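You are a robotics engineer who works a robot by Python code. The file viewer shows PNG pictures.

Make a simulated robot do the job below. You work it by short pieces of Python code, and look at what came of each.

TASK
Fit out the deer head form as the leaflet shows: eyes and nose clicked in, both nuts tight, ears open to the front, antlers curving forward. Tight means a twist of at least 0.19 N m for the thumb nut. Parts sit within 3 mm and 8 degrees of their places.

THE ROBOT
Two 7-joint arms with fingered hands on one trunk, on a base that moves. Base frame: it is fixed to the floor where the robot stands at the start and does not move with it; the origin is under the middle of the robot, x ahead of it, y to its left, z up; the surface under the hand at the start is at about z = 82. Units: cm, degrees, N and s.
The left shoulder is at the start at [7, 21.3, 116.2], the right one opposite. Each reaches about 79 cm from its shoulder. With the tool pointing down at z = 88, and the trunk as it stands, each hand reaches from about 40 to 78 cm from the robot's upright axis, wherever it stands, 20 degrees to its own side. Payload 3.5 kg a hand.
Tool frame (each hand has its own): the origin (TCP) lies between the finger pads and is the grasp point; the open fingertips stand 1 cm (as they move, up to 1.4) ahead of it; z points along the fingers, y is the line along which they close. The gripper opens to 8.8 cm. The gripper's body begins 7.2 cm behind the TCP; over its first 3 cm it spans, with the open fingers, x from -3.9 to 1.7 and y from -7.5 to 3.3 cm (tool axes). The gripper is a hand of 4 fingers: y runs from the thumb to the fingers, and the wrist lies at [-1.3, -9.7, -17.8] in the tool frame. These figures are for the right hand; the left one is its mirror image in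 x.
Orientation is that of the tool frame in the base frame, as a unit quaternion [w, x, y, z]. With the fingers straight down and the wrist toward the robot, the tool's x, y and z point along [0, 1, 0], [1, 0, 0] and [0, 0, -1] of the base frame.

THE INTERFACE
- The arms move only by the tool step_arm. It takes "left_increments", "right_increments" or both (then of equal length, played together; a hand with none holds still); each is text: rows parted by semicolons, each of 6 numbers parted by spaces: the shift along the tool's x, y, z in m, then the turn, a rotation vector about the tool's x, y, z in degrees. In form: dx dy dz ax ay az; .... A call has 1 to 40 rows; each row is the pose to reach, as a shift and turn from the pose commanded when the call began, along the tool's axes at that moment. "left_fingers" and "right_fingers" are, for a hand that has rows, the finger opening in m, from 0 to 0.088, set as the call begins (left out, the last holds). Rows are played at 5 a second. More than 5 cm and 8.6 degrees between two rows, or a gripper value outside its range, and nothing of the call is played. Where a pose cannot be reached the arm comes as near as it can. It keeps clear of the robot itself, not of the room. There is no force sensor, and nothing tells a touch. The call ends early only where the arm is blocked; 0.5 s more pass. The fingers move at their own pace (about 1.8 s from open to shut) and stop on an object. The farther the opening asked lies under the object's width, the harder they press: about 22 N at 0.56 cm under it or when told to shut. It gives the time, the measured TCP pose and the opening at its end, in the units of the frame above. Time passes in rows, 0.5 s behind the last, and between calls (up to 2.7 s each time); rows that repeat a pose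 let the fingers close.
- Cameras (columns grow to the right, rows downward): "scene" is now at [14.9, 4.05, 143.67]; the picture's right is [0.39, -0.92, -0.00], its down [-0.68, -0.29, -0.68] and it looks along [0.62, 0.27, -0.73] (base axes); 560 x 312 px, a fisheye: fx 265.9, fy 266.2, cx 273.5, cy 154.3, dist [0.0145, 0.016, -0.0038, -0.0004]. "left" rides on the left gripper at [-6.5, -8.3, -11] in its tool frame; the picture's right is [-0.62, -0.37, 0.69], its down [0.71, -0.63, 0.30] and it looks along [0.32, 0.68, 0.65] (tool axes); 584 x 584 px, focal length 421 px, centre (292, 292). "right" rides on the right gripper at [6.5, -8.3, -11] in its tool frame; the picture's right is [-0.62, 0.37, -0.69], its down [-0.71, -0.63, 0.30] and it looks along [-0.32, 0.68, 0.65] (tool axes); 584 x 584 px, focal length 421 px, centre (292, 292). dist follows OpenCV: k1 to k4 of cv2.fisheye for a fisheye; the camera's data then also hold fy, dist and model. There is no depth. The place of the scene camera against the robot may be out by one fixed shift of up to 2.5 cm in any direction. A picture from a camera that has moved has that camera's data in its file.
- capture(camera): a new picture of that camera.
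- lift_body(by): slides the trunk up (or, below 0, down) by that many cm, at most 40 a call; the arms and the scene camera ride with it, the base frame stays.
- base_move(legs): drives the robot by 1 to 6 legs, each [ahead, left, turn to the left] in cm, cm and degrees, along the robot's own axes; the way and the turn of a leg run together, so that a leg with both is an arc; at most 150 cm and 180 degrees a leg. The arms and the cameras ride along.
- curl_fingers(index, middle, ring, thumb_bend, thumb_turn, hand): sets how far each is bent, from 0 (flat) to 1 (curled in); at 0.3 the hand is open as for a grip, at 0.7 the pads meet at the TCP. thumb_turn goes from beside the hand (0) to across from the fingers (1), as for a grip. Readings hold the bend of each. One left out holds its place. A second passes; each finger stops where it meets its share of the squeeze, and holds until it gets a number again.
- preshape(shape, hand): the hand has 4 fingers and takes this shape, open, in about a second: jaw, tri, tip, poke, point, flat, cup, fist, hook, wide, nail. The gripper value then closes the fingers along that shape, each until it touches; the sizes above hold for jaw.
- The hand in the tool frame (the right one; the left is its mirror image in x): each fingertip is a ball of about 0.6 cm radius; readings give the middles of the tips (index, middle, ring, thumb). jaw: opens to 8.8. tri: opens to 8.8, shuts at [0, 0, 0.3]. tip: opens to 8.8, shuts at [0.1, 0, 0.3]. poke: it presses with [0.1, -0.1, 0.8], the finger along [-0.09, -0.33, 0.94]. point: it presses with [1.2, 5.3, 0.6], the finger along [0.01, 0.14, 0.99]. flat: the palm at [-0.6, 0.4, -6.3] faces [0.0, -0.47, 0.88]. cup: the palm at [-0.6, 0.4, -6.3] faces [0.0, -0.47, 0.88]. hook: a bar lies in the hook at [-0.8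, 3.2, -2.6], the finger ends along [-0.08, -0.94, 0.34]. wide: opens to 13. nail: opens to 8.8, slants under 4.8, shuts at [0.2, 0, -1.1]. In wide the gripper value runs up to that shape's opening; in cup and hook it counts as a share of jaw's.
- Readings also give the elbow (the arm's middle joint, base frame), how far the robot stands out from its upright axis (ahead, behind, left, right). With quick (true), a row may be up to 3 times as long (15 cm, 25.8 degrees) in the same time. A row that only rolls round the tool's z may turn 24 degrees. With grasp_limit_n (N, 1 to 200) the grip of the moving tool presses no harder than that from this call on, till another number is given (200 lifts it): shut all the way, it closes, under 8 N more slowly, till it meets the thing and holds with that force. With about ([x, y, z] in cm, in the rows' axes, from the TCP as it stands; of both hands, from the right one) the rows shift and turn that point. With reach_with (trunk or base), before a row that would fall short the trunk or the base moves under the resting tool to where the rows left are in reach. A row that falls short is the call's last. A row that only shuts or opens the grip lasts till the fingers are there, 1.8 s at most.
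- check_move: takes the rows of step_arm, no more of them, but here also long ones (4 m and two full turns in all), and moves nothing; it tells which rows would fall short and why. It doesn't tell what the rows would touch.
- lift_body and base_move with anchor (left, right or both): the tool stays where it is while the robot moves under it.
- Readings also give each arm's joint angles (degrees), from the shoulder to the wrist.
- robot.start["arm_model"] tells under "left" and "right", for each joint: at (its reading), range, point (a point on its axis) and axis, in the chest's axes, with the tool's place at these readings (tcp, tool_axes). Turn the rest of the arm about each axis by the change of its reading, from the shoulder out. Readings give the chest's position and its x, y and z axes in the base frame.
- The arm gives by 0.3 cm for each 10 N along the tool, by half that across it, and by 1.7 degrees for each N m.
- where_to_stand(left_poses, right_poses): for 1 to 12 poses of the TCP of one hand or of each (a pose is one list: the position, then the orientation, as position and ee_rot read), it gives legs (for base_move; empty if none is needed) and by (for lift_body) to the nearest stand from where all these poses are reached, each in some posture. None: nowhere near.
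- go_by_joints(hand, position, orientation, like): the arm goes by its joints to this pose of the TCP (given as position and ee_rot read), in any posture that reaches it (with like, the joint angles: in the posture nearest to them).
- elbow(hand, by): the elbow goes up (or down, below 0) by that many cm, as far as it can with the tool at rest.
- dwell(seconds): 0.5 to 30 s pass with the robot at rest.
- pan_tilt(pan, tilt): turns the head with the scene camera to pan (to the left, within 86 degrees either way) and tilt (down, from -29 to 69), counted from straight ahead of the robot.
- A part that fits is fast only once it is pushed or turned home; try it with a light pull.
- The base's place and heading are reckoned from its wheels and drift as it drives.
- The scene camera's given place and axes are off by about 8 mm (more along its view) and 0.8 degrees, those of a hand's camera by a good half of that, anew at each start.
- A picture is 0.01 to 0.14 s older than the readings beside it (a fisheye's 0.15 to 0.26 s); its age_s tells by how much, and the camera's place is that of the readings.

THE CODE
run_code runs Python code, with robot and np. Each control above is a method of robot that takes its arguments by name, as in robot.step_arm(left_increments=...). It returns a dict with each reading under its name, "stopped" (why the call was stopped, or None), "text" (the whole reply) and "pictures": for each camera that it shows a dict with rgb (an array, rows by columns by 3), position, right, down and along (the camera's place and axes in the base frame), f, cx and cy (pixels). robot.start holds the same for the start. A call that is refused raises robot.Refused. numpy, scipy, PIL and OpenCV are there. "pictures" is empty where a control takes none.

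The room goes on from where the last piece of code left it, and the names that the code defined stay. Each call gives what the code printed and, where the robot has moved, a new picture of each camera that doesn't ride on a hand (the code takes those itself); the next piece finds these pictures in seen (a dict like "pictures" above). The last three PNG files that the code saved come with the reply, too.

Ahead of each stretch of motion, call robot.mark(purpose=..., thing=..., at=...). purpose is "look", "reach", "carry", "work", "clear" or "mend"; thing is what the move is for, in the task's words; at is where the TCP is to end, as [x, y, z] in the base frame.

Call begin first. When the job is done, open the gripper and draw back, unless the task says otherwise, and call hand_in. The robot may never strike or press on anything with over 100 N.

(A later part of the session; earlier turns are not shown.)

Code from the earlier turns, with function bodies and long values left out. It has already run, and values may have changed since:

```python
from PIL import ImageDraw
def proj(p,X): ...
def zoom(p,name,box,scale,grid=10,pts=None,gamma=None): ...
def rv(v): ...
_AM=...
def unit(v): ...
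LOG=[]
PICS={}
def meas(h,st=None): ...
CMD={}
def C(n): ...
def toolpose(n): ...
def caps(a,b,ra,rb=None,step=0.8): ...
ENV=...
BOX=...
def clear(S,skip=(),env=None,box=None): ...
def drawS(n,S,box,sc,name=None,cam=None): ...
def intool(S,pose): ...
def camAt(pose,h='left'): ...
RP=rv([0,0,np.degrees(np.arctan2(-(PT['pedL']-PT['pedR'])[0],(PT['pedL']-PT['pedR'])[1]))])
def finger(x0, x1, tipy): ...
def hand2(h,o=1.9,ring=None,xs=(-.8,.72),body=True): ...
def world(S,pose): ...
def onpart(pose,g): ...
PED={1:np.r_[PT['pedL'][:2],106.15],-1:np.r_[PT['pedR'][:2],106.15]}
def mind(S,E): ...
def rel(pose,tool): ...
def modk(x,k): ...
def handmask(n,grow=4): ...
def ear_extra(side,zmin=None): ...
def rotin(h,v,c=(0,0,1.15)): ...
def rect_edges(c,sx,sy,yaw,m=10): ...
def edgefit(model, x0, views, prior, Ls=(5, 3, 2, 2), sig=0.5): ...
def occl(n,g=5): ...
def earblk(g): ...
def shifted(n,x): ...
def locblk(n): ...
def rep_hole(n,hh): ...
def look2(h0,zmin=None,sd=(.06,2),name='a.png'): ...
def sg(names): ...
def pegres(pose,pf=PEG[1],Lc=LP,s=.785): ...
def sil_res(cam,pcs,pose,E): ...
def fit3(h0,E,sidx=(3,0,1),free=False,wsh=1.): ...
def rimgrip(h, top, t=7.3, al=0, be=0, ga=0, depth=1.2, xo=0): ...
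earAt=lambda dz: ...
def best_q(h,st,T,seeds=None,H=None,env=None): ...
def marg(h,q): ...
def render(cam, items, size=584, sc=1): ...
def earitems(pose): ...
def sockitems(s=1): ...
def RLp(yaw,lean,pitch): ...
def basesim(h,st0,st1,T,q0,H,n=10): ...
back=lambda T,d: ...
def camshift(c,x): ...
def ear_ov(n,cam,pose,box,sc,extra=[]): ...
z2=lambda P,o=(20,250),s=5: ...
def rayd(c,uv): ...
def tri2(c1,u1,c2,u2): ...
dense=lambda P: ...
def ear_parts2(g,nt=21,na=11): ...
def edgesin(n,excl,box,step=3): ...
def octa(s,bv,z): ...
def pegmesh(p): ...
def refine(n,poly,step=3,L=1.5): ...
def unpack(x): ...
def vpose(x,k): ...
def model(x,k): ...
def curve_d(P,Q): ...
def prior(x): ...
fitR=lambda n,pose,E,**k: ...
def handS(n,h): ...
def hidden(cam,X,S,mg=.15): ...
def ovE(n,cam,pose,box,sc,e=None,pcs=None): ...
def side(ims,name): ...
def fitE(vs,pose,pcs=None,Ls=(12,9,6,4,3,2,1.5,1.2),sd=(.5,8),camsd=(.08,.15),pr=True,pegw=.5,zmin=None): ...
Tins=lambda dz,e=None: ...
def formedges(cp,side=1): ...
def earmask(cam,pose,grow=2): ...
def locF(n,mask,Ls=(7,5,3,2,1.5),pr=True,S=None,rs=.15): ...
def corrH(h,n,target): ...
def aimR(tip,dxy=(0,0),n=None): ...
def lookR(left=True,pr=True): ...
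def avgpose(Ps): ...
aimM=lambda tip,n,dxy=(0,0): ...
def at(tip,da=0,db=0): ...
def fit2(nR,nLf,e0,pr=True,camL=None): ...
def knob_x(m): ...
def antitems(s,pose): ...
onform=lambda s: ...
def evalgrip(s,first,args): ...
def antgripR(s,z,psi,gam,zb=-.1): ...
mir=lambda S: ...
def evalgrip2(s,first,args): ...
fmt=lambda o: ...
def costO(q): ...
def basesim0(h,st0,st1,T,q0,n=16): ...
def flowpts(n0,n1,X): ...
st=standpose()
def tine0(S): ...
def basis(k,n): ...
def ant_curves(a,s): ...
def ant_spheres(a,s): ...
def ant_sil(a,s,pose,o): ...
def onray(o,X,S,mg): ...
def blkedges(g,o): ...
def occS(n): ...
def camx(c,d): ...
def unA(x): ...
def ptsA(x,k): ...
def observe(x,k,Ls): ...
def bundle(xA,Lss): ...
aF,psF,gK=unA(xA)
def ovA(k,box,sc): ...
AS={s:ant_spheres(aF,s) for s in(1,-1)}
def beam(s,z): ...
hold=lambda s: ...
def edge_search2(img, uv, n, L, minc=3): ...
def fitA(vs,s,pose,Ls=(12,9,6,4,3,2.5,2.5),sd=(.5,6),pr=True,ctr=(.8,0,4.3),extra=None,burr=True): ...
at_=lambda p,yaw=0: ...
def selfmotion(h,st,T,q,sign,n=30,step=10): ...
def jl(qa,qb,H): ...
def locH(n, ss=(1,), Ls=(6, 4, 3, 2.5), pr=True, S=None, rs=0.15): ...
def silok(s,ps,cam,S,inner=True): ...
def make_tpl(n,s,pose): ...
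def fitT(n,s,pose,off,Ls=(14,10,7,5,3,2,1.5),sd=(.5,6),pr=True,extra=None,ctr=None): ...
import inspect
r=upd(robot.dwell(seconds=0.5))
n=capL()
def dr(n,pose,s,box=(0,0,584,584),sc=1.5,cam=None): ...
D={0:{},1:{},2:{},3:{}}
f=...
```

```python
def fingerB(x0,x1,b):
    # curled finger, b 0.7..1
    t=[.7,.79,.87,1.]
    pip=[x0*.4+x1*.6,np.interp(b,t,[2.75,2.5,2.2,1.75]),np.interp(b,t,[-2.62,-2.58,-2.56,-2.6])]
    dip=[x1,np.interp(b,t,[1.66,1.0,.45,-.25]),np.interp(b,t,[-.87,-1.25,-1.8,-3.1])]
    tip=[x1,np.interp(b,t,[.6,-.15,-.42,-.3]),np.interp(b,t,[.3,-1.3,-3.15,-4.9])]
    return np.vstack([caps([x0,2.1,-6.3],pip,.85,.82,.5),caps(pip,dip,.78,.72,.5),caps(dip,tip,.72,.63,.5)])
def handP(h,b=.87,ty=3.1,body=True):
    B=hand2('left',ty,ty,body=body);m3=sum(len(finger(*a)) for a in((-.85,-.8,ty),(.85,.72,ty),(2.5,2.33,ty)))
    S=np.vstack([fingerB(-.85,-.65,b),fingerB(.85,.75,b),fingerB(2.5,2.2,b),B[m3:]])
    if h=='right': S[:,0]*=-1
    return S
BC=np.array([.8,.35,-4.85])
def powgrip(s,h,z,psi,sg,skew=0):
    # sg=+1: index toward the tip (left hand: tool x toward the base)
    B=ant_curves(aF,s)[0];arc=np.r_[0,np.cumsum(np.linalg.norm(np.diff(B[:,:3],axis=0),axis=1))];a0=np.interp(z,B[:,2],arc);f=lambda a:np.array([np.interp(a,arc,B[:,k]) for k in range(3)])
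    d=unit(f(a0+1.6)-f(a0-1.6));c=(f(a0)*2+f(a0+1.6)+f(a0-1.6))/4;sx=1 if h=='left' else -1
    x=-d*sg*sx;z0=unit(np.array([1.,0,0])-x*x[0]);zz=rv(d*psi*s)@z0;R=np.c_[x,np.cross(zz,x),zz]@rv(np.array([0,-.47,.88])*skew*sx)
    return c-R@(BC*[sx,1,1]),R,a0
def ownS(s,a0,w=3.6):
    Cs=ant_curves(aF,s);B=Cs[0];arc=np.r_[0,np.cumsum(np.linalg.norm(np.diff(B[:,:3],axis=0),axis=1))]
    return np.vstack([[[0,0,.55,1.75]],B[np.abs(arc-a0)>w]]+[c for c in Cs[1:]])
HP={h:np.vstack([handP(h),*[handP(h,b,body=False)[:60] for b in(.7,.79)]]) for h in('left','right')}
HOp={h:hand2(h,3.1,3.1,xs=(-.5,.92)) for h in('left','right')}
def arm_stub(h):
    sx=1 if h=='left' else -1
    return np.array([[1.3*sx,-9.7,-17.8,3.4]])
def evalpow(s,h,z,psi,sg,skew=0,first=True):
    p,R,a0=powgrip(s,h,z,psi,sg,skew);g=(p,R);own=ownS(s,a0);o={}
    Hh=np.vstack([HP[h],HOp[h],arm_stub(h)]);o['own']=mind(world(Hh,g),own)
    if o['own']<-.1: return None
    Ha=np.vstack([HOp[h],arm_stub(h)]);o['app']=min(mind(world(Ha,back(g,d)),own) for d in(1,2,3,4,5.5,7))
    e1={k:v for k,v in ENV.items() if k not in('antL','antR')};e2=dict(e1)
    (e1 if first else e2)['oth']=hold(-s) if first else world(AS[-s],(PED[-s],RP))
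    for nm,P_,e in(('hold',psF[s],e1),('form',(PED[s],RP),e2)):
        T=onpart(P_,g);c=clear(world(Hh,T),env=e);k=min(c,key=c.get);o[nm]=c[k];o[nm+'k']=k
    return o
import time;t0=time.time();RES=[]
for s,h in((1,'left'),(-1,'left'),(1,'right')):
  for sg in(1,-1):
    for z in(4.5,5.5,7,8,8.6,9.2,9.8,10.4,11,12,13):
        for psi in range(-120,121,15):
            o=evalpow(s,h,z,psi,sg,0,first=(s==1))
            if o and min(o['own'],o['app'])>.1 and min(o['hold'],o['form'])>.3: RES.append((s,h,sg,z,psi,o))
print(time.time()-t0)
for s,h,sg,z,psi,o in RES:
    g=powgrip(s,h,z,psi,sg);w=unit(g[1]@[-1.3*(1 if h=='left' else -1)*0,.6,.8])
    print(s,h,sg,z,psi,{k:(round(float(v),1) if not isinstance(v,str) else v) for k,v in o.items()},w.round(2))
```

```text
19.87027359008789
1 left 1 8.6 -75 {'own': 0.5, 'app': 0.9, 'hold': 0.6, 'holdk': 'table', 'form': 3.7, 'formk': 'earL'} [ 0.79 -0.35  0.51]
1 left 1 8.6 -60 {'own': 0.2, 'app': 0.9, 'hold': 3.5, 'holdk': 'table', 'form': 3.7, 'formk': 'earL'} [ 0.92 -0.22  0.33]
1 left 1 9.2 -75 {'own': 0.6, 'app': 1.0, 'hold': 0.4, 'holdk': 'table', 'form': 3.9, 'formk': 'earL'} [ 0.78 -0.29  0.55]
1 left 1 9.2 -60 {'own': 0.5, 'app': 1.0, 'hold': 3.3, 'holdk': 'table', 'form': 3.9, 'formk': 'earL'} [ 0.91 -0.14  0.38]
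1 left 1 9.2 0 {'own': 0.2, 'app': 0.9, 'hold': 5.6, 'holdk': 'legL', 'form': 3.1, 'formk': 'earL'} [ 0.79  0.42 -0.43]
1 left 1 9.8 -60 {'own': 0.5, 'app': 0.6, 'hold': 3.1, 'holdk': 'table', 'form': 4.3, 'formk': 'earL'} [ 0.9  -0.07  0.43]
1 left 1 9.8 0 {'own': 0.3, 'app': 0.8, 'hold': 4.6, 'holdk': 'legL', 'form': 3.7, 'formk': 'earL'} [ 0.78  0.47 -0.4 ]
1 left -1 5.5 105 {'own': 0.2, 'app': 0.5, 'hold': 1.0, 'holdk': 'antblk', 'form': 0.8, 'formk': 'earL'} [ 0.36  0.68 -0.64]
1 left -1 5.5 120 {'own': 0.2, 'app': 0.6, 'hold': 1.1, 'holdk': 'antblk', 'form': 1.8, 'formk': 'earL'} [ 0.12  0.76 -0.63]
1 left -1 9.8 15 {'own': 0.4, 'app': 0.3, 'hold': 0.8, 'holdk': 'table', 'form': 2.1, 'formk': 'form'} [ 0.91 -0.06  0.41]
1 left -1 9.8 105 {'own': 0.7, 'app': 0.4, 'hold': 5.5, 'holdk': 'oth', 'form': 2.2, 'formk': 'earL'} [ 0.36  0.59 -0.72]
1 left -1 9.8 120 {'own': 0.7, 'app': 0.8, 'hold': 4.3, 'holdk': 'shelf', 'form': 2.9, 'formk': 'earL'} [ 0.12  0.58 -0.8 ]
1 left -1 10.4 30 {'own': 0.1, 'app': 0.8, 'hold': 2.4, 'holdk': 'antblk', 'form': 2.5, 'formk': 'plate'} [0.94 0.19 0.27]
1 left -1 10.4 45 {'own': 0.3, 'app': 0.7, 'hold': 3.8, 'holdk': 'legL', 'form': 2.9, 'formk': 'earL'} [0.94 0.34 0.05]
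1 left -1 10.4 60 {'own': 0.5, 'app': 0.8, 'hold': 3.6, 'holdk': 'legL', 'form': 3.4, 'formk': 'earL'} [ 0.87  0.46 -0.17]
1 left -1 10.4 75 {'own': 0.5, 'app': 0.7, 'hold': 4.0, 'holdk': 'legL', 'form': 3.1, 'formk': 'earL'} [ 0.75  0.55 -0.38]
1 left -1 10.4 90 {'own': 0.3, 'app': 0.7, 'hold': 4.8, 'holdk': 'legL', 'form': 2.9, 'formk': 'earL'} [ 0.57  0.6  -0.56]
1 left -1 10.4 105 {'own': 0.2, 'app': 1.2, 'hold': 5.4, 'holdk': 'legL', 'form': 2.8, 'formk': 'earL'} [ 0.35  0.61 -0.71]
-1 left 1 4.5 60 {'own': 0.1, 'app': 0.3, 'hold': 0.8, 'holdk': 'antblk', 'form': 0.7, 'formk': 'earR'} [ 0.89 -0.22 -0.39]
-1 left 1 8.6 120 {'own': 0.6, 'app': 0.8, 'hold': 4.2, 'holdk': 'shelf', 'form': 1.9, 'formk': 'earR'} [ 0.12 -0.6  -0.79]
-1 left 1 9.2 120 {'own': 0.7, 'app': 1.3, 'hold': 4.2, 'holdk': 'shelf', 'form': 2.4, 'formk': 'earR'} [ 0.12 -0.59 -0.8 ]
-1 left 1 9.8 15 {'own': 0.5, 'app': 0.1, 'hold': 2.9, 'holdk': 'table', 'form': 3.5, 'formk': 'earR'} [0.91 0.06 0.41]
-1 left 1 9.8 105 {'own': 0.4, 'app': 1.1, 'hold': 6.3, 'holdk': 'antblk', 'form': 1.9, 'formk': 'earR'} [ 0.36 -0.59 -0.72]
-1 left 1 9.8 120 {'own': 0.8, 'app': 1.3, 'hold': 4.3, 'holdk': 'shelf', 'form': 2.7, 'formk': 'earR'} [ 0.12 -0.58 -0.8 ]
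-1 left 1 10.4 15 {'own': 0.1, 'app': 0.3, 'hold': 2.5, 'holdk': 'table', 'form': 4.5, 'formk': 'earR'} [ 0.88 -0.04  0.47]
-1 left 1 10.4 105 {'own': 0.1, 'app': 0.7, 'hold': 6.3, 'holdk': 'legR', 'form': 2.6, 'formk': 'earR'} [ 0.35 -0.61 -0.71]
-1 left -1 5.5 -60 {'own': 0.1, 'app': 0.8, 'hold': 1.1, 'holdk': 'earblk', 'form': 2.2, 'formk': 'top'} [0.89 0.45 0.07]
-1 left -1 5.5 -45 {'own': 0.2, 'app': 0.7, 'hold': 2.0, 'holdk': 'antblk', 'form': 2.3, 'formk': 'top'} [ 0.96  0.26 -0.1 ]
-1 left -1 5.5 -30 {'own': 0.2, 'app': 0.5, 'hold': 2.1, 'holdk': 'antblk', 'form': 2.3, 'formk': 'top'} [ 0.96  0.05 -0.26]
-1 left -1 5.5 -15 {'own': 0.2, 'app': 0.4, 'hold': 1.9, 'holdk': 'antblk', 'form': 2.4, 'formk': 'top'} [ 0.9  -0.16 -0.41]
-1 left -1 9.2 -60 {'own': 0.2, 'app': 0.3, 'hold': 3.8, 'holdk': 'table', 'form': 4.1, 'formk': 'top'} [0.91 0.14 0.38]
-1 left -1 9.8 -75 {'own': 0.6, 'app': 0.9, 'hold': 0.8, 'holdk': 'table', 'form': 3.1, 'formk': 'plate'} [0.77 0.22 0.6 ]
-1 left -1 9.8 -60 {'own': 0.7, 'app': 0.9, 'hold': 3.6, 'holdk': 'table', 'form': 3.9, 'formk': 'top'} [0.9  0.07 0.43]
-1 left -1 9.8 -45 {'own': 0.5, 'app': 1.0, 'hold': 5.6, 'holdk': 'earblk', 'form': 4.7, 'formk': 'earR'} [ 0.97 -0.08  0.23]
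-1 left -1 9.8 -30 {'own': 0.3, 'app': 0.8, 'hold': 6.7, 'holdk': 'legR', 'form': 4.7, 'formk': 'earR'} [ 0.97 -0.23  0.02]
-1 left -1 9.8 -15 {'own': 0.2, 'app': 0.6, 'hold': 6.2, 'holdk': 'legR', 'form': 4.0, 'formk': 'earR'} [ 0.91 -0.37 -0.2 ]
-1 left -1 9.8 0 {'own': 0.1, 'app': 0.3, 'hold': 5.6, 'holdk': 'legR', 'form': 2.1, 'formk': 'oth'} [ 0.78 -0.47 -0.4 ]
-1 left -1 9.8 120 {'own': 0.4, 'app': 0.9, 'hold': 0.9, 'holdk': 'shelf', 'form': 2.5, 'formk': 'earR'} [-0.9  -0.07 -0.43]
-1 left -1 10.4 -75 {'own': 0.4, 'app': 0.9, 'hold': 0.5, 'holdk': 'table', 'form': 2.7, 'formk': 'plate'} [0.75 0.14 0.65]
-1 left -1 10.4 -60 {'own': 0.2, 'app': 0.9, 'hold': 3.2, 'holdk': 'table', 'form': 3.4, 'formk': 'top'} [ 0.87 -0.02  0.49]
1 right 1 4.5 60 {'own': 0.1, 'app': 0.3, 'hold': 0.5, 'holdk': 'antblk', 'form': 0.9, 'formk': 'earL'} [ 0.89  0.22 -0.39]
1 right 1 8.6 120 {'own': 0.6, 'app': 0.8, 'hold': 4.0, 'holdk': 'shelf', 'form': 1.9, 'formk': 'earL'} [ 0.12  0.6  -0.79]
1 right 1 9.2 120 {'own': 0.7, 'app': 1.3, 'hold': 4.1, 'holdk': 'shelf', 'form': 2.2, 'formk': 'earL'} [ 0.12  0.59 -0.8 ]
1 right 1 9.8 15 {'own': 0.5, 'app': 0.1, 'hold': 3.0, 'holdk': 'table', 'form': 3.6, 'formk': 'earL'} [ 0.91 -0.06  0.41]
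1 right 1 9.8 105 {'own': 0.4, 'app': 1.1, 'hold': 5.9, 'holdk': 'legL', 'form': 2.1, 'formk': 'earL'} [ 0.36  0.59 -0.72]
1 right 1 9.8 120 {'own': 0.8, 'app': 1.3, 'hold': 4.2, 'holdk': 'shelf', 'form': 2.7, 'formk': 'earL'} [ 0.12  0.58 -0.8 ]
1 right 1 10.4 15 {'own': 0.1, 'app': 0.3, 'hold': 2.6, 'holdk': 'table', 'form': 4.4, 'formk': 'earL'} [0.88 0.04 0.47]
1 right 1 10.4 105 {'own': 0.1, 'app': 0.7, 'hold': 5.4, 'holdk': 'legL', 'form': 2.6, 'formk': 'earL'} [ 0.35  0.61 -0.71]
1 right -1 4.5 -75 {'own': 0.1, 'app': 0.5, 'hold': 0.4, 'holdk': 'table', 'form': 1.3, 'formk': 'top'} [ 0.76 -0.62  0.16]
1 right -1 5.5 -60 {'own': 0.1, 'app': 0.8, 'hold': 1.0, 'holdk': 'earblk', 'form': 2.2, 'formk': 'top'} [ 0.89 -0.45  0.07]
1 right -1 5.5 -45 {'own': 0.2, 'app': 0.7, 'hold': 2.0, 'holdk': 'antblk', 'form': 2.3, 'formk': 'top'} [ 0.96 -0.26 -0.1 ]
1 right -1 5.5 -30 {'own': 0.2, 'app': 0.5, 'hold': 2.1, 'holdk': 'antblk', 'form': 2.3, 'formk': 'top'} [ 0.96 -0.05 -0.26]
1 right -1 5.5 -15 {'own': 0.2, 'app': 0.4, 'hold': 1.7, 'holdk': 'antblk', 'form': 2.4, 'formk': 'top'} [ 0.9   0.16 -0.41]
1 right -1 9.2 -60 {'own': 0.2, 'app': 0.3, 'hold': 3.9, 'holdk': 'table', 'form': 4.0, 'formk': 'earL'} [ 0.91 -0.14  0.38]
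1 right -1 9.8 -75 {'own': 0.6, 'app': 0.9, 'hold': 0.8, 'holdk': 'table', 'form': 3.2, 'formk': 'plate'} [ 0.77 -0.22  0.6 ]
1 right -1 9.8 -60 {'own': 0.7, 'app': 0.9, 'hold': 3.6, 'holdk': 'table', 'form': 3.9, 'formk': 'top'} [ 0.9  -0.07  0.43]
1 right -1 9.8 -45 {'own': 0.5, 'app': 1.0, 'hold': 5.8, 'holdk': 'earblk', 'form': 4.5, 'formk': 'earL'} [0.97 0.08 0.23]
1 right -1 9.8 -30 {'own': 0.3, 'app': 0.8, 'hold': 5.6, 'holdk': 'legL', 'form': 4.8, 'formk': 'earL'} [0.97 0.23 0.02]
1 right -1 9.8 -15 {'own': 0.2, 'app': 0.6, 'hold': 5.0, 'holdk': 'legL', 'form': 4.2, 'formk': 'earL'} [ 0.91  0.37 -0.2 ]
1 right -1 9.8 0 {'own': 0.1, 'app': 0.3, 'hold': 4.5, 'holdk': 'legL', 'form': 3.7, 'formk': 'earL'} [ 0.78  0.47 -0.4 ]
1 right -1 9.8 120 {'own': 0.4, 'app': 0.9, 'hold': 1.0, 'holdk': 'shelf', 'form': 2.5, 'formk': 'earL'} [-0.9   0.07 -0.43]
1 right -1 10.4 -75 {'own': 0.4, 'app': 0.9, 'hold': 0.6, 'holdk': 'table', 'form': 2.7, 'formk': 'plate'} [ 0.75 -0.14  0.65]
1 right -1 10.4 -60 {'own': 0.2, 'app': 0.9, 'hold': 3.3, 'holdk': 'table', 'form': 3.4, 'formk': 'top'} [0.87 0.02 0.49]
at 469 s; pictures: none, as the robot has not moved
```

```python
def pegview(h,g):
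    cam=camAt(g,h);X=np.array([[0,0,-2.6],[0,0,0.]]);uv=proj(cam,X);d=(X-cam['position'])@cam['along']
    return uv[0].round(),round(float(d[0]),1)
t0=time.time();RES2=[]
for s,h,sg,zs,psis in((1,'left',1,(9,9.4,9.8,10.2),range(-60,16,15)),(1,'left',-1,(9.8,10.1,10.4),range(15,106,15)),(-1,'left',-1,(5.0,5.5,6,9.5,9.8,10.1),range(-60,16,15))):
    for psi in psis:
        best={}
        for z in zs:
            for sk in(-15,-8,0,8,15):
                o=evalpow(s,h,z,psi,sg,sk,first=(s==1))
                if o and min(o['hold'],o['form'])>1:
                    sc=min(o['own'],o['app'])-abs(sk)*.01;k=z>8
                    if k not in best or sc>best[k][0]: best[k]=(sc,z,sk,o)
        for sc,z,sk,o in best.values():
            g=powgrip(s,h,z,psi,sg,sk)[:2];qs=[]
            for P_ in(psF[s],(PED[s],RP)):
                b=best_q(h,st,onpart(P_,g));qs.append((round(b[0][0]),b[0][1].round().tolist()) if b else None)
            print(s,sg,psi,z,sk,{k:(round(float(v),1) if not isinstance(v,str) else v) for k,v in o.items()},pegview(h,g),qs)
print(time.time()-t0)
```

```text
1 1 -60 9.4 0 {'own': 0.5, 'app': 0.9, 'hold': 3.2, 'holdk': 'table', 'form': 4.0, 'formk': 'earL'} (array([-292.,  595.]), 11.1) [None, (33, [115.0, 21.0, -11.0, 84.0, -41.0, 82.0, 104.0])]
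1 1 -45 9.8 15 {'own': 0.4, 'app': 1.1, 'hold': 1.5, 'holdk': 'earblk', 'form': 4.3, 'formk': 'earL'} (array([-456.,  664.]), 8.9) [None, (27, [106.0, 36.0, 24.0, 79.0, -45.0, 88.0, 62.0])]
1 1 -30 9.8 15 {'own': 0.3, 'app': 1.0, 'hold': 4.5, 'holdk': 'earblk', 'form': 4.5, 'formk': 'earL'} (array([-352.,  580.]), 10.7) [None, (29, [102.0, 38.0, 61.0, 77.0, 55.0, 85.0, 125.0])]
1 1 -15 9.8 15 {'own': 0.3, 'app': 0.7, 'hold': 4.7, 'holdk': 'legL', 'form': 4.3, 'formk': 'earL'} (array([-259.,  526.]), 12.6) [None, (23, [84.0, 46.0, 92.0, 80.0, 15.0, 92.0, 66.0])]
1 1 0 9.8 0 {'own': 0.3, 'app': 0.8, 'hold': 4.6, 'holdk': 'legL', 'form': 3.7, 'formk': 'earL'} (array([-95., 422.]), 17.4) [None, (16, [121.0, 18.0, 30.0, 68.0, 68.0, 20.0, 154.0])]
1 1 15 9.8 -8 {'own': 0.1, 'app': 0.6, 'hold': 4.8, 'holdk': 'legL', 'form': 3.2, 'formk': 'earL'} (array([-10., 377.]), 20.3) [None, (19, [122.0, 14.0, 24.0, 57.0, 65.0, -5.0, 152.0])]
1 -1 15 9.8 8 {'own': 0.3, 'app': 0.2, 'hold': 1.1, 'holdk': 'table', 'form': 2.7, 'formk': 'earL'} (array([1100., -365.]), 3.0) [None, (33, [119.0, 10.0, -16.0, 90.0, 11.0, 80.0, -24.0])]
1 -1 30 10.1 0 {'own': 0.3, 'app': 0.5, 'hold': 2.8, 'holdk': 'antblk', 'form': 2.4, 'formk': 'earL'} (array([1685., -243.]), 2.0) [None, (37, [118.0, 41.0, 19.0, 91.0, -25.0, 78.0, -94.0])]
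1 -1 45 10.1 8 {'own': 0.5, 'app': 0.5, 'hold': 4.7, 'holdk': 'legL', 'form': 2.6, 'formk': 'earL'} (array([1042.,    8.]), 4.8) [None, (46, [111.0, 55.0, 55.0, 94.0, 19.0, 69.0, -88.0])]
1 -1 60 10.4 0 {'own': 0.5, 'app': 0.8, 'hold': 3.6, 'holdk': 'legL', 'form': 3.4, 'formk': 'earL'} (array([1195.,  150.]), 4.4) [None, (27, [125.0, 4.0, 2.0, 82.0, 57.0, 23.0, 3.0])]
1 -1 75 10.1 8 {'own': 0.8, 'app': 1.0, 'hold': 4.3, 'holdk': 'legL', 'form': 2.8, 'formk': 'earL'} (array([798., 154.]), 8.5) [None, (34, [130.0, 11.0, 9.0, 79.0, 50.0, 7.0, -16.0])]
1 -1 90 10.1 8 {'own': 0.8, 'app': 0.9, 'hold': 4.9, 'holdk': 'legL', 'form': 2.3, 'formk': 'earL'} (array([710., 169.]), 10.6) [None, (28, [127.0, 5.0, 2.0, 66.0, 49.0, -19.0, -17.0])]
1 -1 105 9.8 8 {'own': 0.7, 'app': 0.8, 'hold': 5.8, 'holdk': 'antblk', 'form': 2.1, 'formk': 'earL'} (array([611., 163.]), 12.8) [None, (23, [118.0, 0.0, -12.0, 47.0, 42.0, -50.0, -18.0])]
-1 -1 -60 5.5 0 {'own': 0.1, 'app': 0.8, 'hold': 1.1, 'holdk': 'earblk', 'form': 2.2, 'formk': 'top'} (array([230.,  23.]), 9.4) [(36, [71.0, 36.0, 17.0, 38.0, 21.0, 57.0, -118.0]), (27, [79.0, 16.0, 75.0, 51.0, -40.0, 88.0, 121.0])]
-1 -1 -60 9.8 0 {'own': 0.7, 'app': 0.9, 'hold': 3.6, 'holdk': 'table', 'form': 3.9, 'formk': 'top'} (array([  151., -1019.]), 2.9) [(26, [64.0, 33.0, 4.0, 28.0, 6.0, 76.0, -126.0]), (37, [87.0, 14.0, 48.0, 50.0, -45.0, 75.0, 127.0])]
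-1 -1 -45 5.5 0 {'own': 0.2, 'app': 0.7, 'hold': 2.0, 'holdk': 'antblk', 'form': 2.3, 'formk': 'top'} (array([246.,  39.]), 10.3) [(49, [81.0, 33.0, -9.0, 51.0, 9.0, 51.0, -107.0]), (35, [76.0, 27.0, 90.0, 68.0, -30.0, 80.0, 120.0])]
-1 -1 -45 9.8 0 {'own': 0.5, 'app': 1.0, 'hold': 5.6, 'holdk': 'earblk', 'form': 4.7, 'formk': 'earR'} (array([ 136., -697.]), 4.3) [(41, [75.0, 29.0, -19.0, 46.0, 8.0, 74.0, -111.0]), (44, [86.0, 25.0, 67.0, 66.0, -40.0, 62.0, 114.0])]
-1 -1 -30 5.5 0 {'own': 0.2, 'app': 0.5, 'hold': 2.1, 'holdk': 'antblk', 'form': 2.3, 'formk': 'top'} (array([266.,  57.]), 11.1) [(51, [81.0, 29.0, -33.0, 53.0, -9.0, 48.0, -98.0]), (35, [68.0, 33.0, 112.0, 78.0, -4.0, 71.0, 126.0])]
-1 -1 -30 9.8 0 {'own': 0.3, 'app': 0.8, 'hold': 6.7, 'holdk': 'legR', 'form': 4.7, 'formk': 'earR'} (array([ 163., -486.]), 6.0) [(44, [74.0, 21.0, -43.0, 52.0, 15.0, 70.0, -85.0]), (57, [81.0, 34.0, 89.0, 77.0, -17.0, 53.0, 113.0])]
-1 -1 -15 5.5 0 {'own': 0.2, 'app': 0.4, 'hold': 1.9, 'holdk': 'antblk', 'form': 2.4, 'formk': 'top'} (array([287.,  77.]), 11.8) [(43, [73.0, 27.0, -58.0, 45.0, -21.0, 51.0, -77.0]), (36, [123.0, 13.0, 22.0, 79.0, 26.0, 24.0, -130.0])]
-1 -1 -15 9.8 0 {'own': 0.2, 'app': 0.6, 'hold': 6.2, 'holdk': 'legR', 'form': 4.0, 'formk': 'earR'} (array([ 201., -340.]), 7.9) [(47, [77.0, 25.0, -57.0, 49.0, -28.0, 67.0, -112.0]), (44, [84.0, 38.0, 97.0, 78.0, 14.0, 43.0, 128.0])]
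-1 -1 0 5.0 0 {'own': -0.0, 'app': 0.7, 'hold': 1.0, 'holdk': 'antblk', 'form': 1.8, 'formk': 'earR'} (array([307., 117.]), 12.2) [(15, [57.0, 38.0, -84.0, 17.0, -0.0, 57.0, -29.0]), (38, [126.0, 15.0, 9.0, 80.0, 1.0, 12.0, -131.0])]
-1 -1 0 9.8 0 {'own': 0.1, 'app': 0.3, 'hold': 5.6, 'holdk': 'legR', 'form': 2.1, 'formk': 'oth'} (array([ 242., -235.]), 9.7) [(44, [58.0, 67.0, 92.0, 46.0, -7.0, -28.0, 126.0]), (33, [92.0, 37.0, 96.0, 71.0, 33.0, 26.0, 139.0])]
-1 -1 15 9.8 0 {'own': 0.1, 'app': 0.0, 'hold': 5.4, 'holdk': 'legR', 'form': 1.5, 'formk': 'oth'} (array([ 283., -155.]), 11.5) [(26, [71.0, 59.0, 75.0, 28.0, 3.0, -47.0, 128.0]), (30, [100.0, 32.0, 89.0, 58.0, 43.0, 4.0, 142.0])]
25.826481580734253
at 469 s; pictures: none, as the robot has not moved
```

```python
def closest(s,h,z,psi,sg,sk,n=3):
    p,R,a0=powgrip(s,h,z,psi,sg,sk);own=intool(ownS(s,a0),(p,R));Hh=np.vstack([HP[h],HOp[h]]);d=np.linalg.norm(Hh[:,None,:3]-own[None,:,:3],axis=2)-Hh[:,None,3]-own[None,:,3];out=[]
    for _ in range(n):
        i,j=np.unravel_index(d.argmin(),d.shape);out.append((round(float(d[i,j]),2),Hh[i,:3].round(1).tolist(),ownS(s,a0)[j,:3].round(1).tolist()));d[np.linalg.norm(Hh[:,:3]-Hh[i,:3],axis=1)<2.2]=9
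    return out
for z in(4.7,5.1,5.5,5.9):
  for psi in(-45,-30,-15):
    for sk in(-10,0,10): print(z,psi,sk,closest(-1,'left',z,psi,-1,sk))
```

```text
4.7 -45 -10 [(0.07, [2.4, 2.1, -5.2], [1.7, -3.7, 7.4]), (0.19, [2.2, -0.4, -3.2], [0.9, -1.9, 6.4]), (0.28, [-0.5, 1.3, -7.1], [0.1, -0.0, 1.4])]
4.7 -45 0 [(0.1, [-0.8, 2.1, -5.2], [0.1, -0.0, 1.4]), (0.27, [2.2, -0.4, -3.2], [0.9, -1.9, 6.4]), (0.36, [2.5, 2.0, -6.6], [1.7, -3.7, 7.4])]
4.7 -45 10 [(-0.22, [-0.8, 2.1, -5.2], [0.1, -0.0, 1.4]), (0.35, [2.5, 1.3, -7.1], [1.7, -3.7, 7.4]), (0.38, [2.2, -0.4, -3.2], [0.9, -1.9, 6.4])]
4.7 -30 -10 [(0.03, [2.4, 2.1, -4.7], [1.7, -3.7, 7.4]), (0.34, [-0.5, 1.3, -7.1], [0.1, -0.0, 1.4]), (0.34, [2.2, -0.4, -3.2], [0.9, -1.9, 6.4])]
4.7 -30 0 [(0.05, [-0.8, 2.1, -5.2], [0.1, -0.0, 1.4]), (0.35, [2.4, 2.1, -5.2], [1.7, -3.7, 7.4]), (0.42, [2.2, -0.4, -3.2], [0.9, -1.9, 6.4])]
4.7 -30 10 [(-0.26, [-0.8, 2.1, -4.7], [0.1, -0.0, 1.4]), (0.39, [2.5, 1.3, -7.1], [1.7, -3.7, 7.4]), (0.48, [-0.5, 1.3, -7.1], [0.1, -0.0, 1.4])]
4.7 -15 -10 [(-0.01, [2.4, 2.1, -4.7], [1.7, -3.7, 7.4]), (0.37, [-0.8, 2.1, -5.2], [0.1, -0.0, 1.4]), (0.39, [2.5, 1.3, -7.1], [0.5, -2.0, 6.8])]
4.7 -15 0 [(0.04, [-0.8, 2.1, -5.2], [0.1, -0.0, 1.4]), (0.33, [2.4, 2.1, -5.2], [1.7, -3.7, 7.4]), (0.35, [2.4, 0.6, -7.5], [0.4, -2.0, 7.0])]
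4.7 -15 10 [(-0.3, [-0.8, 2.1, -4.7], [0.1, -0.0, 1.4]), (0.34, [2.4, -0.1, -8.0], [0.2, -2.0, 7.3]), (0.55, [2.5, 2.0, -6.6], [1.7, -3.7, 7.4])]
5.1 -45 -10 [(0.11, [2.4, 2.1, -5.2], [1.8, -4.0, 7.7]), (0.14, [2.2, -0.4, -3.2], [0.9, -1.9, 6.4]), (0.35, [-0.5, 1.3, -7.1], [0.2, -0.1, 1.9])]
5.1 -45 0 [(0.18, [-0.8, 2.1, -5.2], [0.2, -0.1, 1.9]), (0.22, [2.2, -0.4, -3.2], [0.9, -1.9, 6.4]), (0.4, [2.5, 2.0, -6.6], [1.8, -4.0, 7.7])]
5.1 -45 10 [(-0.14, [-0.8, 2.1, -5.2], [0.2, -0.1, 1.9]), (0.32, [2.2, -0.4, -3.2], [0.9, -1.9, 6.4]), (0.34, [-0.2, -2.4, -5.7], [0.4, -2.0, 7.0])]
5.1 -30 -10 [(0.06, [2.4, 2.1, -4.7], [1.8, -4.0, 7.7]), (0.3, [2.2, -0.4, -3.2], [0.9, -1.9, 6.4]), (0.41, [-0.5, 1.3, -7.1], [0.2, -0.1, 1.9])]
5.1 -30 0 [(0.14, [-0.8, 2.1, -5.2], [0.2, -0.1, 1.9]), (0.38, [2.2, -0.4, -3.2], [0.9, -1.9, 6.4]), (0.39, [2.4, 2.1, -5.2], [1.8, -4.0, 7.7])]
5.1 -30 10 [(-0.18, [-0.8, 2.1, -4.7], [0.2, -0.1, 1.9]), (0.32, [-0.2, -2.4, -5.7], [0.4, -2.0, 7.0]), (0.4, [2.5, 1.3, -7.1], [1.8, -4.0, 7.7])]
5.1 -15 -10 [(0.02, [2.4, 2.1, -4.7], [1.8, -4.0, 7.7]), (0.36, [2.4, 0.6, -7.5], [0.3, -2.0, 7.1]), (0.45, [-0.8, 2.1, -5.2], [0.2, -0.1, 1.9])]
5.1 -15 0 [(0.12, [-0.8, 2.1, -5.2], [0.2, -0.1, 1.9]), (0.36, [2.4, 2.1, -5.2], [1.8, -4.0, 7.7]), (0.37, [2.4, 0.6, -7.5], [0.3, -2.0, 7.1])]
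5.1 -15 10 [(-0.22, [-0.8, 2.1, -4.7], [0.2, -0.1, 1.9]), (0.37, [2.4, -0.1, -8.0], [0.2, -2.0, 7.5]), (0.38, [-0.2, -2.4, -5.7], [0.5, -2.0, 6.8])]
5.5 -45 -10 [(0.15, [2.4, 2.1, -5.2], [1.8, -4.4, 8.0]), (0.28, [0.8, -0.4, -3.2], [0.9, -1.9, 6.4]), (0.4, [-0.5, 1.3, -7.1], [0.3, -0.3, 2.4])]
5.5 -45 0 [(0.21, [-0.2, -2.4, -5.7], [0.4, -2.0, 7.0]), (0.23, [-0.8, 2.1, -5.2], [0.3, -0.3, 2.4]), (0.29, [0.8, -0.4, -3.2], [0.9, -1.9, 6.4])]
5.5 -45 10 [(-0.09, [-0.8, 2.1, -5.2], [0.3, -0.3, 2.4]), (-0.09, [-0.2, -2.4, -5.7], [0.3, -2.0, 7.2]), (0.29, [0.8, -0.4, -3.2], [0.9, -1.9, 6.4])]
5.5 -30 -10 [(0.1, [2.4, 2.1, -5.2], [1.8, -4.4, 8.0]), (0.42, [-0.2, -2.4, -5.7], [0.6, -2.0, 6.7]), (0.44, [2.2, -0.4, -3.2], [0.9, -1.9, 6.4])]
5.5 -30 0 [(0.17, [-0.2, -2.4, -5.7], [0.4, -2.0, 7.0]), (0.18, [-0.8, 2.1, -5.2], [0.3, -0.3, 2.4]), (0.4, [2.5, 2.0, -6.6], [1.8, -4.4, 8.0])]
5.5 -30 10 [(-0.15, [-0.2, -2.4, -5.7], [0.2, -2.0, 7.3]), (-0.13, [-0.8, 2.1, -4.7], [0.3, -0.3, 2.4]), (0.39, [2.5, 1.3, -7.1], [1.8, -4.4, 8.0])]
5.5 -15 -10 [(0.06, [2.4, 2.1, -4.7], [1.8, -4.4, 8.0]), (0.41, [2.4, 0.6, -7.5], [0.3, -2.0, 7.2]), (0.43, [-0.2, -2.4, -5.7], [0.8, -1.9, 6.5])]
5.5 -15 0 [(0.17, [-0.8, 2.1, -5.2], [0.3, -0.3, 2.4]), (0.22, [-0.2, -2.4, -5.7], [0.5, -2.0, 6.8]), (0.38, [2.4, 2.1, -5.2], [1.8, -4.4, 8.0])]
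5.5 -15 10 [(-0.18, [-0.8, 2.1, -4.7], [0.3, -0.3, 2.4]), (-0.06, [-0.2, -2.4, -5.7], [0.3, -2.0, 7.2]), (0.42, [2.5, 1.3, -7.1], [1.8, -4.4, 8.0])]
5.9 -45 -10 [(-0.0, [-0.2, -2.4, -5.7], [0.5, -2.0, 6.9]), (0.15, [0.8, -0.4, -3.2], [0.9, -1.9, 6.4]), (0.21, [2.4, 2.1, -5.2], [1.9, -4.8, 8.3])]
5.9 -45 0 [(-0.23, [-0.2, -2.4, -5.7], [0.3, -2.0, 7.2]), (0.15, [0.8, -0.4, -3.2], [0.9, -1.9, 6.4]), (0.26, [-0.8, 2.1, -5.2], [0.4, -0.4, 2.9])]
5.9 -45 10 [(-0.51, [-0.2, -2.4, -5.7], [0.2, -2.0, 7.5]), (-0.07, [-0.8, 2.1, -5.2], [0.4, -0.4, 2.9]), (0.14, [0.8, -0.4, -3.2], [0.9, -1.9, 6.4])]
5.9 -30 -10 [(-0.05, [-0.2, -2.4, -5.7], [0.5, -2.0, 6.9]), (0.15, [2.4, 2.1, -5.2], [1.9, -4.8, 8.3]), (0.33, [0.8, -0.4, -3.2], [0.9, -1.9, 6.4])]
5.9 -30 0 [(-0.3, [-0.2, -2.4, -5.7], [0.2, -2.0, 7.3]), (0.21, [-0.8, 2.1, -5.2], [0.4, -0.4, 2.9]), (0.33, [0.8, -0.4, -3.2], [0.9, -1.9, 6.4])]
5.9 -30 10 [(-0.62, [-0.2, -2.4, -5.7], [0.1, -2.0, 7.6]), (-0.11, [-0.8, 2.1, -4.7], [0.4, -0.4, 2.9]), (0.32, [0.8, -0.4, -3.2], [0.9, -1.9, 6.4])]
5.9 -15 -10 [(0.0, [-0.2, -2.4, -5.7], [0.5, -2.0, 6.8]), (0.09, [2.4, 2.1, -5.2], [1.9, -4.8, 8.3]), (0.51, [0.9, 0.6, -7.5], [0.5, -2.0, 6.9])]
5.9 -15 0 [(-0.22, [-0.2, -2.4, -5.7], [0.3, -2.0, 7.2]), (0.19, [-0.8, 2.1, -5.2], [0.4, -0.4, 2.9]), (0.39, [2.5, 2.0, -6.6], [1.9, -4.8, 8.3])]
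5.9 -15 10 [(-0.52, [-0.2, -2.4, -5.7], [0.1, -2.0, 7.6]), (-0.15, [-0.8, 2.1, -4.7], [0.4, -0.4, 2.9]), (0.37, [2.5, 1.3, -7.1], [1.9, -4.8, 8.3])]
at 469 s; pictures: none, as the robot has not moved
```

```python
def lookcam(pos,tgt,f=700,up=(0,0,1)):
    al=unit(np.array(tgt,float)-pos);rt=unit(np.cross(al,up));return dict(position=np.array(pos,float),along=al,right=rt,down=np.cross(al,rt),f=f,cx=292,cy=292)
def showgrip(s,h,z,psi,sg,sk,name):
    g=powgrip(s,h,z,psi,sg,sk)[:2];A=np.vstack([[[0,0,.55,1.75]],caps([0,0,0],[0,0,-2.1],.5)]+ant_curves(aF,s));Hh=world(handP(h),g);c=np.array([0,2.*s,6])
    it=[(A,(170,120,70)),(Hh,(150,180,160))]
    side([render(lookcam(c+d,c,f=900),it) for d in(np.array([40,0,5.]),np.array([0,40.*s,5]),np.array([0,-40.*s,5]))],name)
    return render(camAt(g,h),[(A,(170,120,70)),(world(handP(h,body=False),g),(150,180,160))])
showgrip(-1,'left',5.5,-30,-1,0,'a.png').save('b.png')
```

```text
at 469 s; pictures: a.png, b.png
```

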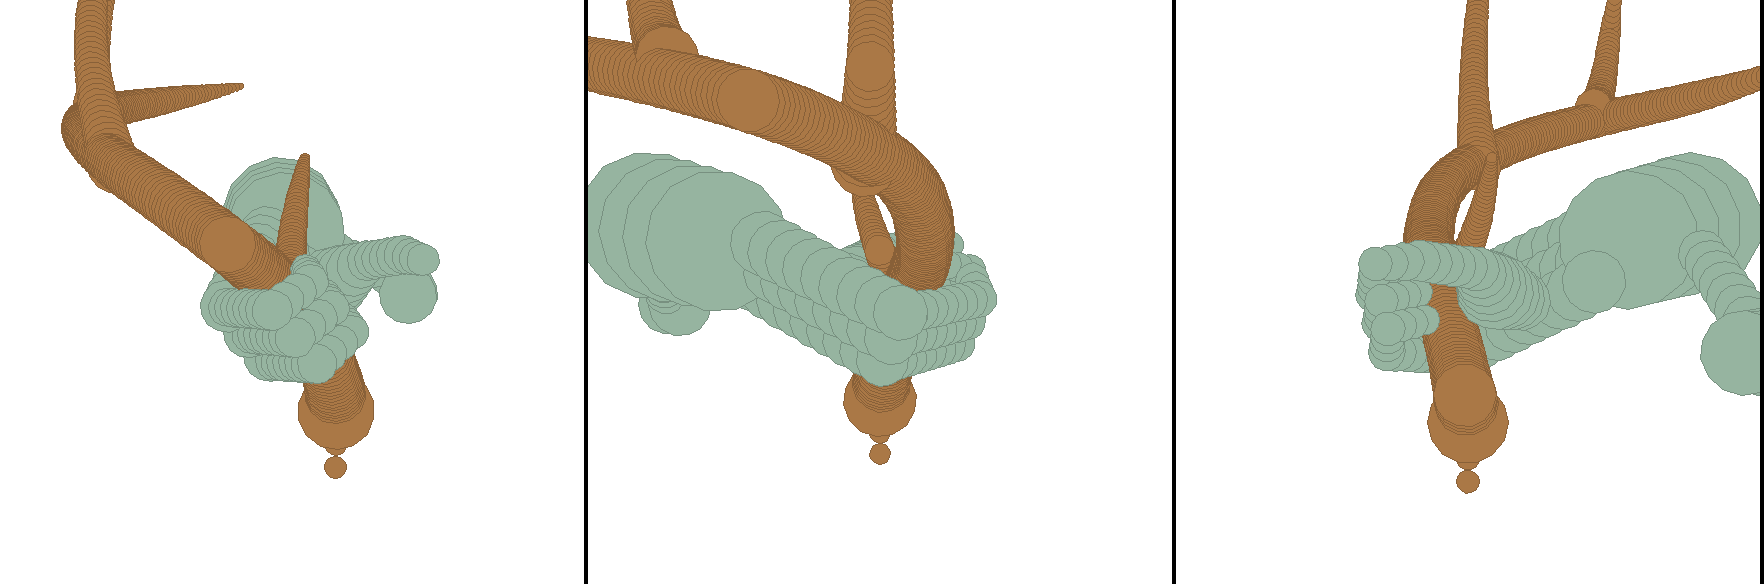

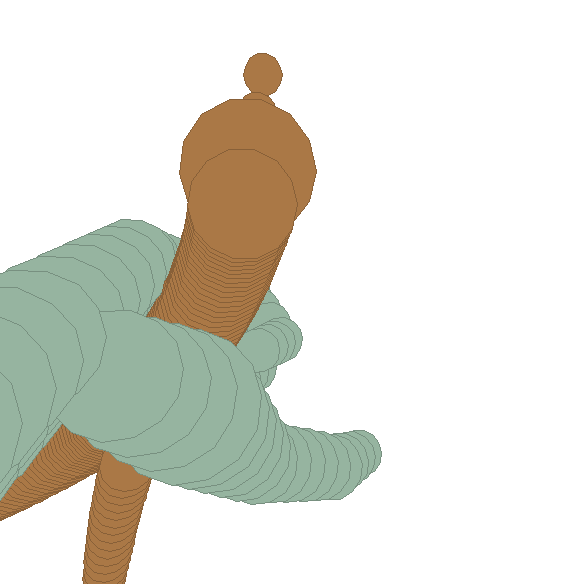

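```python
def evalpow2(s,h,z,psi,sg,skew=0,first=True):
    p,R,a0=powgrip(s,h,z,psi,sg,skew);g=(p,R);own=ownS(s,a0,5.2);o={};Hh=np.vstack([HP[h],HOp[h],arm_stub(h)]);W=world(Hh,g)
    o['own']=mind(W,own)
    if o['own']<-.05: return None
    o['beam']=mind(world(HOp[h],g),ant_curves(aF,s)[0])
    Ha=np.vstack([HOp[h],arm_stub(h)]);o['app']=min(mind(world(Ha,back(g,d)),own) for d in(1,2,3,4,5.5,7))
    e1={k:v for k,v in ENV.items() if k not in('antL','antR')};e2=dict(e1)
    (e1 if first else e2)['oth']=hold(-s) if first else world(AS[-s],(PED[-s],RP))
    for nm,P_,e in(('hold',psF[s],e1),('form',(PED[s],RP),e2)):
        T=onpart(P_,g);c=clear(world(Hh,T),env=e);k=min(c,key=c.get);o[nm]=c[k];o[nm+'k']=k
    return o
fmt=lambda o:{k:(round(float(v),1) if not isinstance(v,str) else v) for k,v in o.items()}
t0=time.time()
for sg in(-1,1):
  for psi in range(-60,121,15):
    for zs in((3.8,4.2,4.6,5,5.4,5.8),(9,9.4,9.8,10.2)):
        best=None
        for z in zs:
            for sk in(-16,-8,0,8,16):
                o=evalpow2(1,'left',z,psi,sg,sk,first=False)
                if o and min(o['hold'],o['form'])>.5:
                    sc=min(o['own'],o['app'],o['beam']+.7)-abs(sk)*.005
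                    if best is None or sc>best[0]: best=(sc,z,sk,o)
        if best and best[0]>0: sc,z,sk,o=best;g=powgrip(1,'left',z,psi,sg,sk)[:2];print(sg,psi,z,sk,fmt(o),pegview('left',g),unit(g[1]@[0,.6,.8]).round(2))
print(time.time()-t0)
for z in(4.7,5,5.3):
    for psi in(-45,-30,-15): print(z,psi,fmt(evalpow2(-1,'left',z,psi,-1,-3,first=True)))
```

```text
-1 15 9.8 0 {'own': 0.4, 'beam': 0.0, 'app': 0.3, 'hold': 0.8, 'holdk': 'table', 'form': 2.1, 'formk': 'form'} (array([1597., -535.]), 1.7) [ 0.91 -0.06  0.41]
-1 30 10.2 -8 {'own': 0.3, 'beam': -0.2, 'app': 0.4, 'hold': 1.3, 'holdk': 'antblk', 'form': 1.4, 'formk': 'plate'} (array([4266., -401.]), 0.6) [0.91 0.26 0.31]
-1 45 10.2 0 {'own': 0.5, 'beam': -0.0, 'app': 0.5, 'hold': 4.1, 'holdk': 'legL', 'form': 2.6, 'formk': 'earL'} (array([1371.,   36.]), 3.2) [0.95 0.3  0.03]
-1 60 4.2 -8 {'own': 0.2, 'beam': -0.3, 'app': 0.7, 'hold': 0.7, 'holdk': 'antblk', 'form': 0.8, 'formk': 'earL'} (array([394., 228.]), 10.3) [ 0.91  0.3  -0.27]
-1 60 10.2 0 {'own': 0.7, 'beam': -0.0, 'app': 0.5, 'hold': 3.8, 'holdk': 'legL', 'form': 3.2, 'formk': 'earL'} (array([1094.,  150.]), 4.9) [ 0.88  0.43 -0.19]
-1 75 4.6 -8 {'own': 0.1, 'beam': -0.3, 'app': 0.9, 'hold': 0.7, 'holdk': 'antblk', 'form': 1.0, 'formk': 'earL'} (array([402., 210.]), 10.7) [ 0.79  0.49 -0.38]
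-1 75 10.2 8 {'own': 0.9, 'beam': 0.0, 'app': 1.1, 'hold': 4.2, 'holdk': 'legL', 'form': 2.9, 'formk': 'earL'} (array([817., 154.]), 8.3) [ 0.78  0.42 -0.46]
-1 90 10.2 8 {'own': 0.7, 'beam': 0.0, 'app': 1.0, 'hold': 4.9, 'holdk': 'legL', 'form': 2.4, 'formk': 'earL'} (array([724., 171.]), 10.4) [ 0.6   0.48 -0.64]
-1 105 9.8 8 {'own': 1.1, 'beam': 0.0, 'app': 0.8, 'hold': 5.8, 'holdk': 'antblk', 'form': 2.1, 'formk': 'earL'} (array([611., 163.]), 12.8) [ 0.38  0.48 -0.79]
-1 120 9.8 0 {'own': 0.7, 'beam': 0.0, 'app': 0.8, 'hold': 4.3, 'holdk': 'shelf', 'form': 1.4, 'formk': 'oth'} (array([603., 142.]), 12.7) [ 0.12  0.58 -0.8 ]
1 -60 9.8 8 {'own': 0.9, 'beam': 0.0, 'app': 1.1, 'hold': 1.9, 'holdk': 'table', 'form': 4.3, 'formk': 'earL'} (array([-440.,  705.]), 8.9) [0.87 0.03 0.5 ]
1 -45 9.8 16 {'own': 0.9, 'beam': -0.0, 'app': 1.3, 'hold': 1.4, 'holdk': 'earblk', 'form': 4.3, 'formk': 'earL'} (array([-471.,  674.]), 8.7) [0.89 0.27 0.37]
1 -30 4.6 16 {'own': 0.1, 'beam': -0.3, 'app': 0.6, 'hold': 1.1, 'holdk': 'antblk', 'form': 1.3, 'formk': 'top'} (array([ 13., 469.]), 13.8) [ 0.99  0.09 -0.04]
1 -30 9.8 16 {'own': 0.7, 'beam': -0.1, 'app': 1.0, 'hold': 4.3, 'holdk': 'earblk', 'form': 4.5, 'formk': 'earL'} (array([-363.,  587.]), 10.5) [0.89 0.42 0.17]
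1 -15 4.6 16 {'own': 0.2, 'beam': -0.3, 'app': 0.7, 'hold': 1.3, 'holdk': 'antblk', 'form': 1.5, 'formk': 'top'} (array([ 35., 469.]), 14.4) [ 0.94  0.31 -0.16]
1 -15 9.4 16 {'own': 0.5, 'beam': -0.1, 'app': 0.8, 'hold': 5.3, 'holdk': 'legL', 'form': 4.0, 'formk': 'earL'} (array([-224.,  522.]), 12.9) [ 0.86  0.51 -0.07]
1 0 4.6 8 {'own': 0.3, 'beam': -0.1, 'app': 0.5, 'hold': 0.8, 'holdk': 'antblk', 'form': 1.7, 'formk': 'top'} (array([ 72., 450.]), 15.6) [ 0.8   0.47 -0.37]
1 0 9.4 -8 {'own': 0.8, 'beam': -0.1, 'app': 1.1, 'hold': 5.7, 'holdk': 'legL', 'form': 3.3, 'formk': 'earL'} (array([-39., 387.]), 18.9) [ 0.81  0.33 -0.49]
1 15 9.8 -8 {'own': 0.4, 'beam': -0.1, 'app': 0.8, 'hold': 4.8, 'holdk': 'legL', 'form': 3.2, 'formk': 'earL'} (array([-10., 377.]), 20.3) [ 0.63  0.44 -0.64]
1 45 9.8 -8 {'own': 0.4, 'beam': -0.1, 'app': 0.1, 'hold': 4.2, 'holdk': 'shelf', 'form': 1.9, 'formk': 'earL'} (array([ 75., 383.]), 22.9) [ 0.17  0.48 -0.86]
1 60 9.8 -16 {'own': 0.7, 'beam': -0.3, 'app': 0.1, 'hold': 1.4, 'holdk': 'shelf', 'form': 1.9, 'formk': 'earL'} (array([131., 366.]), 24.5) [-0.05  0.33 -0.94]
1 120 9.4 8 {'own': 0.7, 'beam': 0.0, 'app': 0.3, 'hold': 1.7, 'holdk': 'legL', 'form': 2.1, 'formk': 'leaf1'} (array([162., 592.]), 18.7) [-0.92  0.22 -0.32]
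28.601409435272217
4.7 -45 {'own': 0.2, 'beam': -0.1, 'app': 0.6, 'hold': 1.1, 'holdk': 'earblk', 'form': 1.5, 'formk': 'top'}
4.7 -30 {'own': 0.3, 'beam': -0.2, 'app': 0.6, 'hold': 1.4, 'holdk': 'antblk', 'form': 1.6, 'formk': 'top'}
4.7 -15 {'own': 0.3, 'beam': -0.2, 'app': 0.7, 'hold': 1.2, 'holdk': 'antblk', 'form': 1.6, 'formk': 'top'}
5 -45 {'own': 0.2, 'beam': -0.1, 'app': 0.9, 'hold': 1.5, 'holdk': 'earblk', 'form': 1.8, 'formk': 'top'}
5 -30 {'own': 0.3, 'beam': -0.2, 'app': 0.9, 'hold': 1.7, 'holdk': 'antblk', 'form': 1.9, 'formk': 'top'}
5 -15 {'own': 0.3, 'beam': -0.2, 'app': 0.9, 'hold': 1.5, 'holdk': 'antblk', 'form': 1.9, 'formk': 'top'}
5.3 -45 {'own': 0.2, 'beam': -0.1, 'app': 0.9, 'hold': 1.8, 'holdk': 'antblk', 'form': 2.1, 'formk': 'top'}
5.3 -30 {'own': 0.4, 'beam': -0.1, 'app': 0.8, 'hold': 2.0, 'holdk': 'antblk', 'form': 2.2, 'formk': 'top'}
5.3 -15 {'own': 0.4, 'beam': -0.2, 'app': 0.8, 'hold': 1.8, 'holdk': 'antblk', 'form': 2.2, 'formk': 'top'}
at 469 s; pictures: none, as the robot has not moved
```

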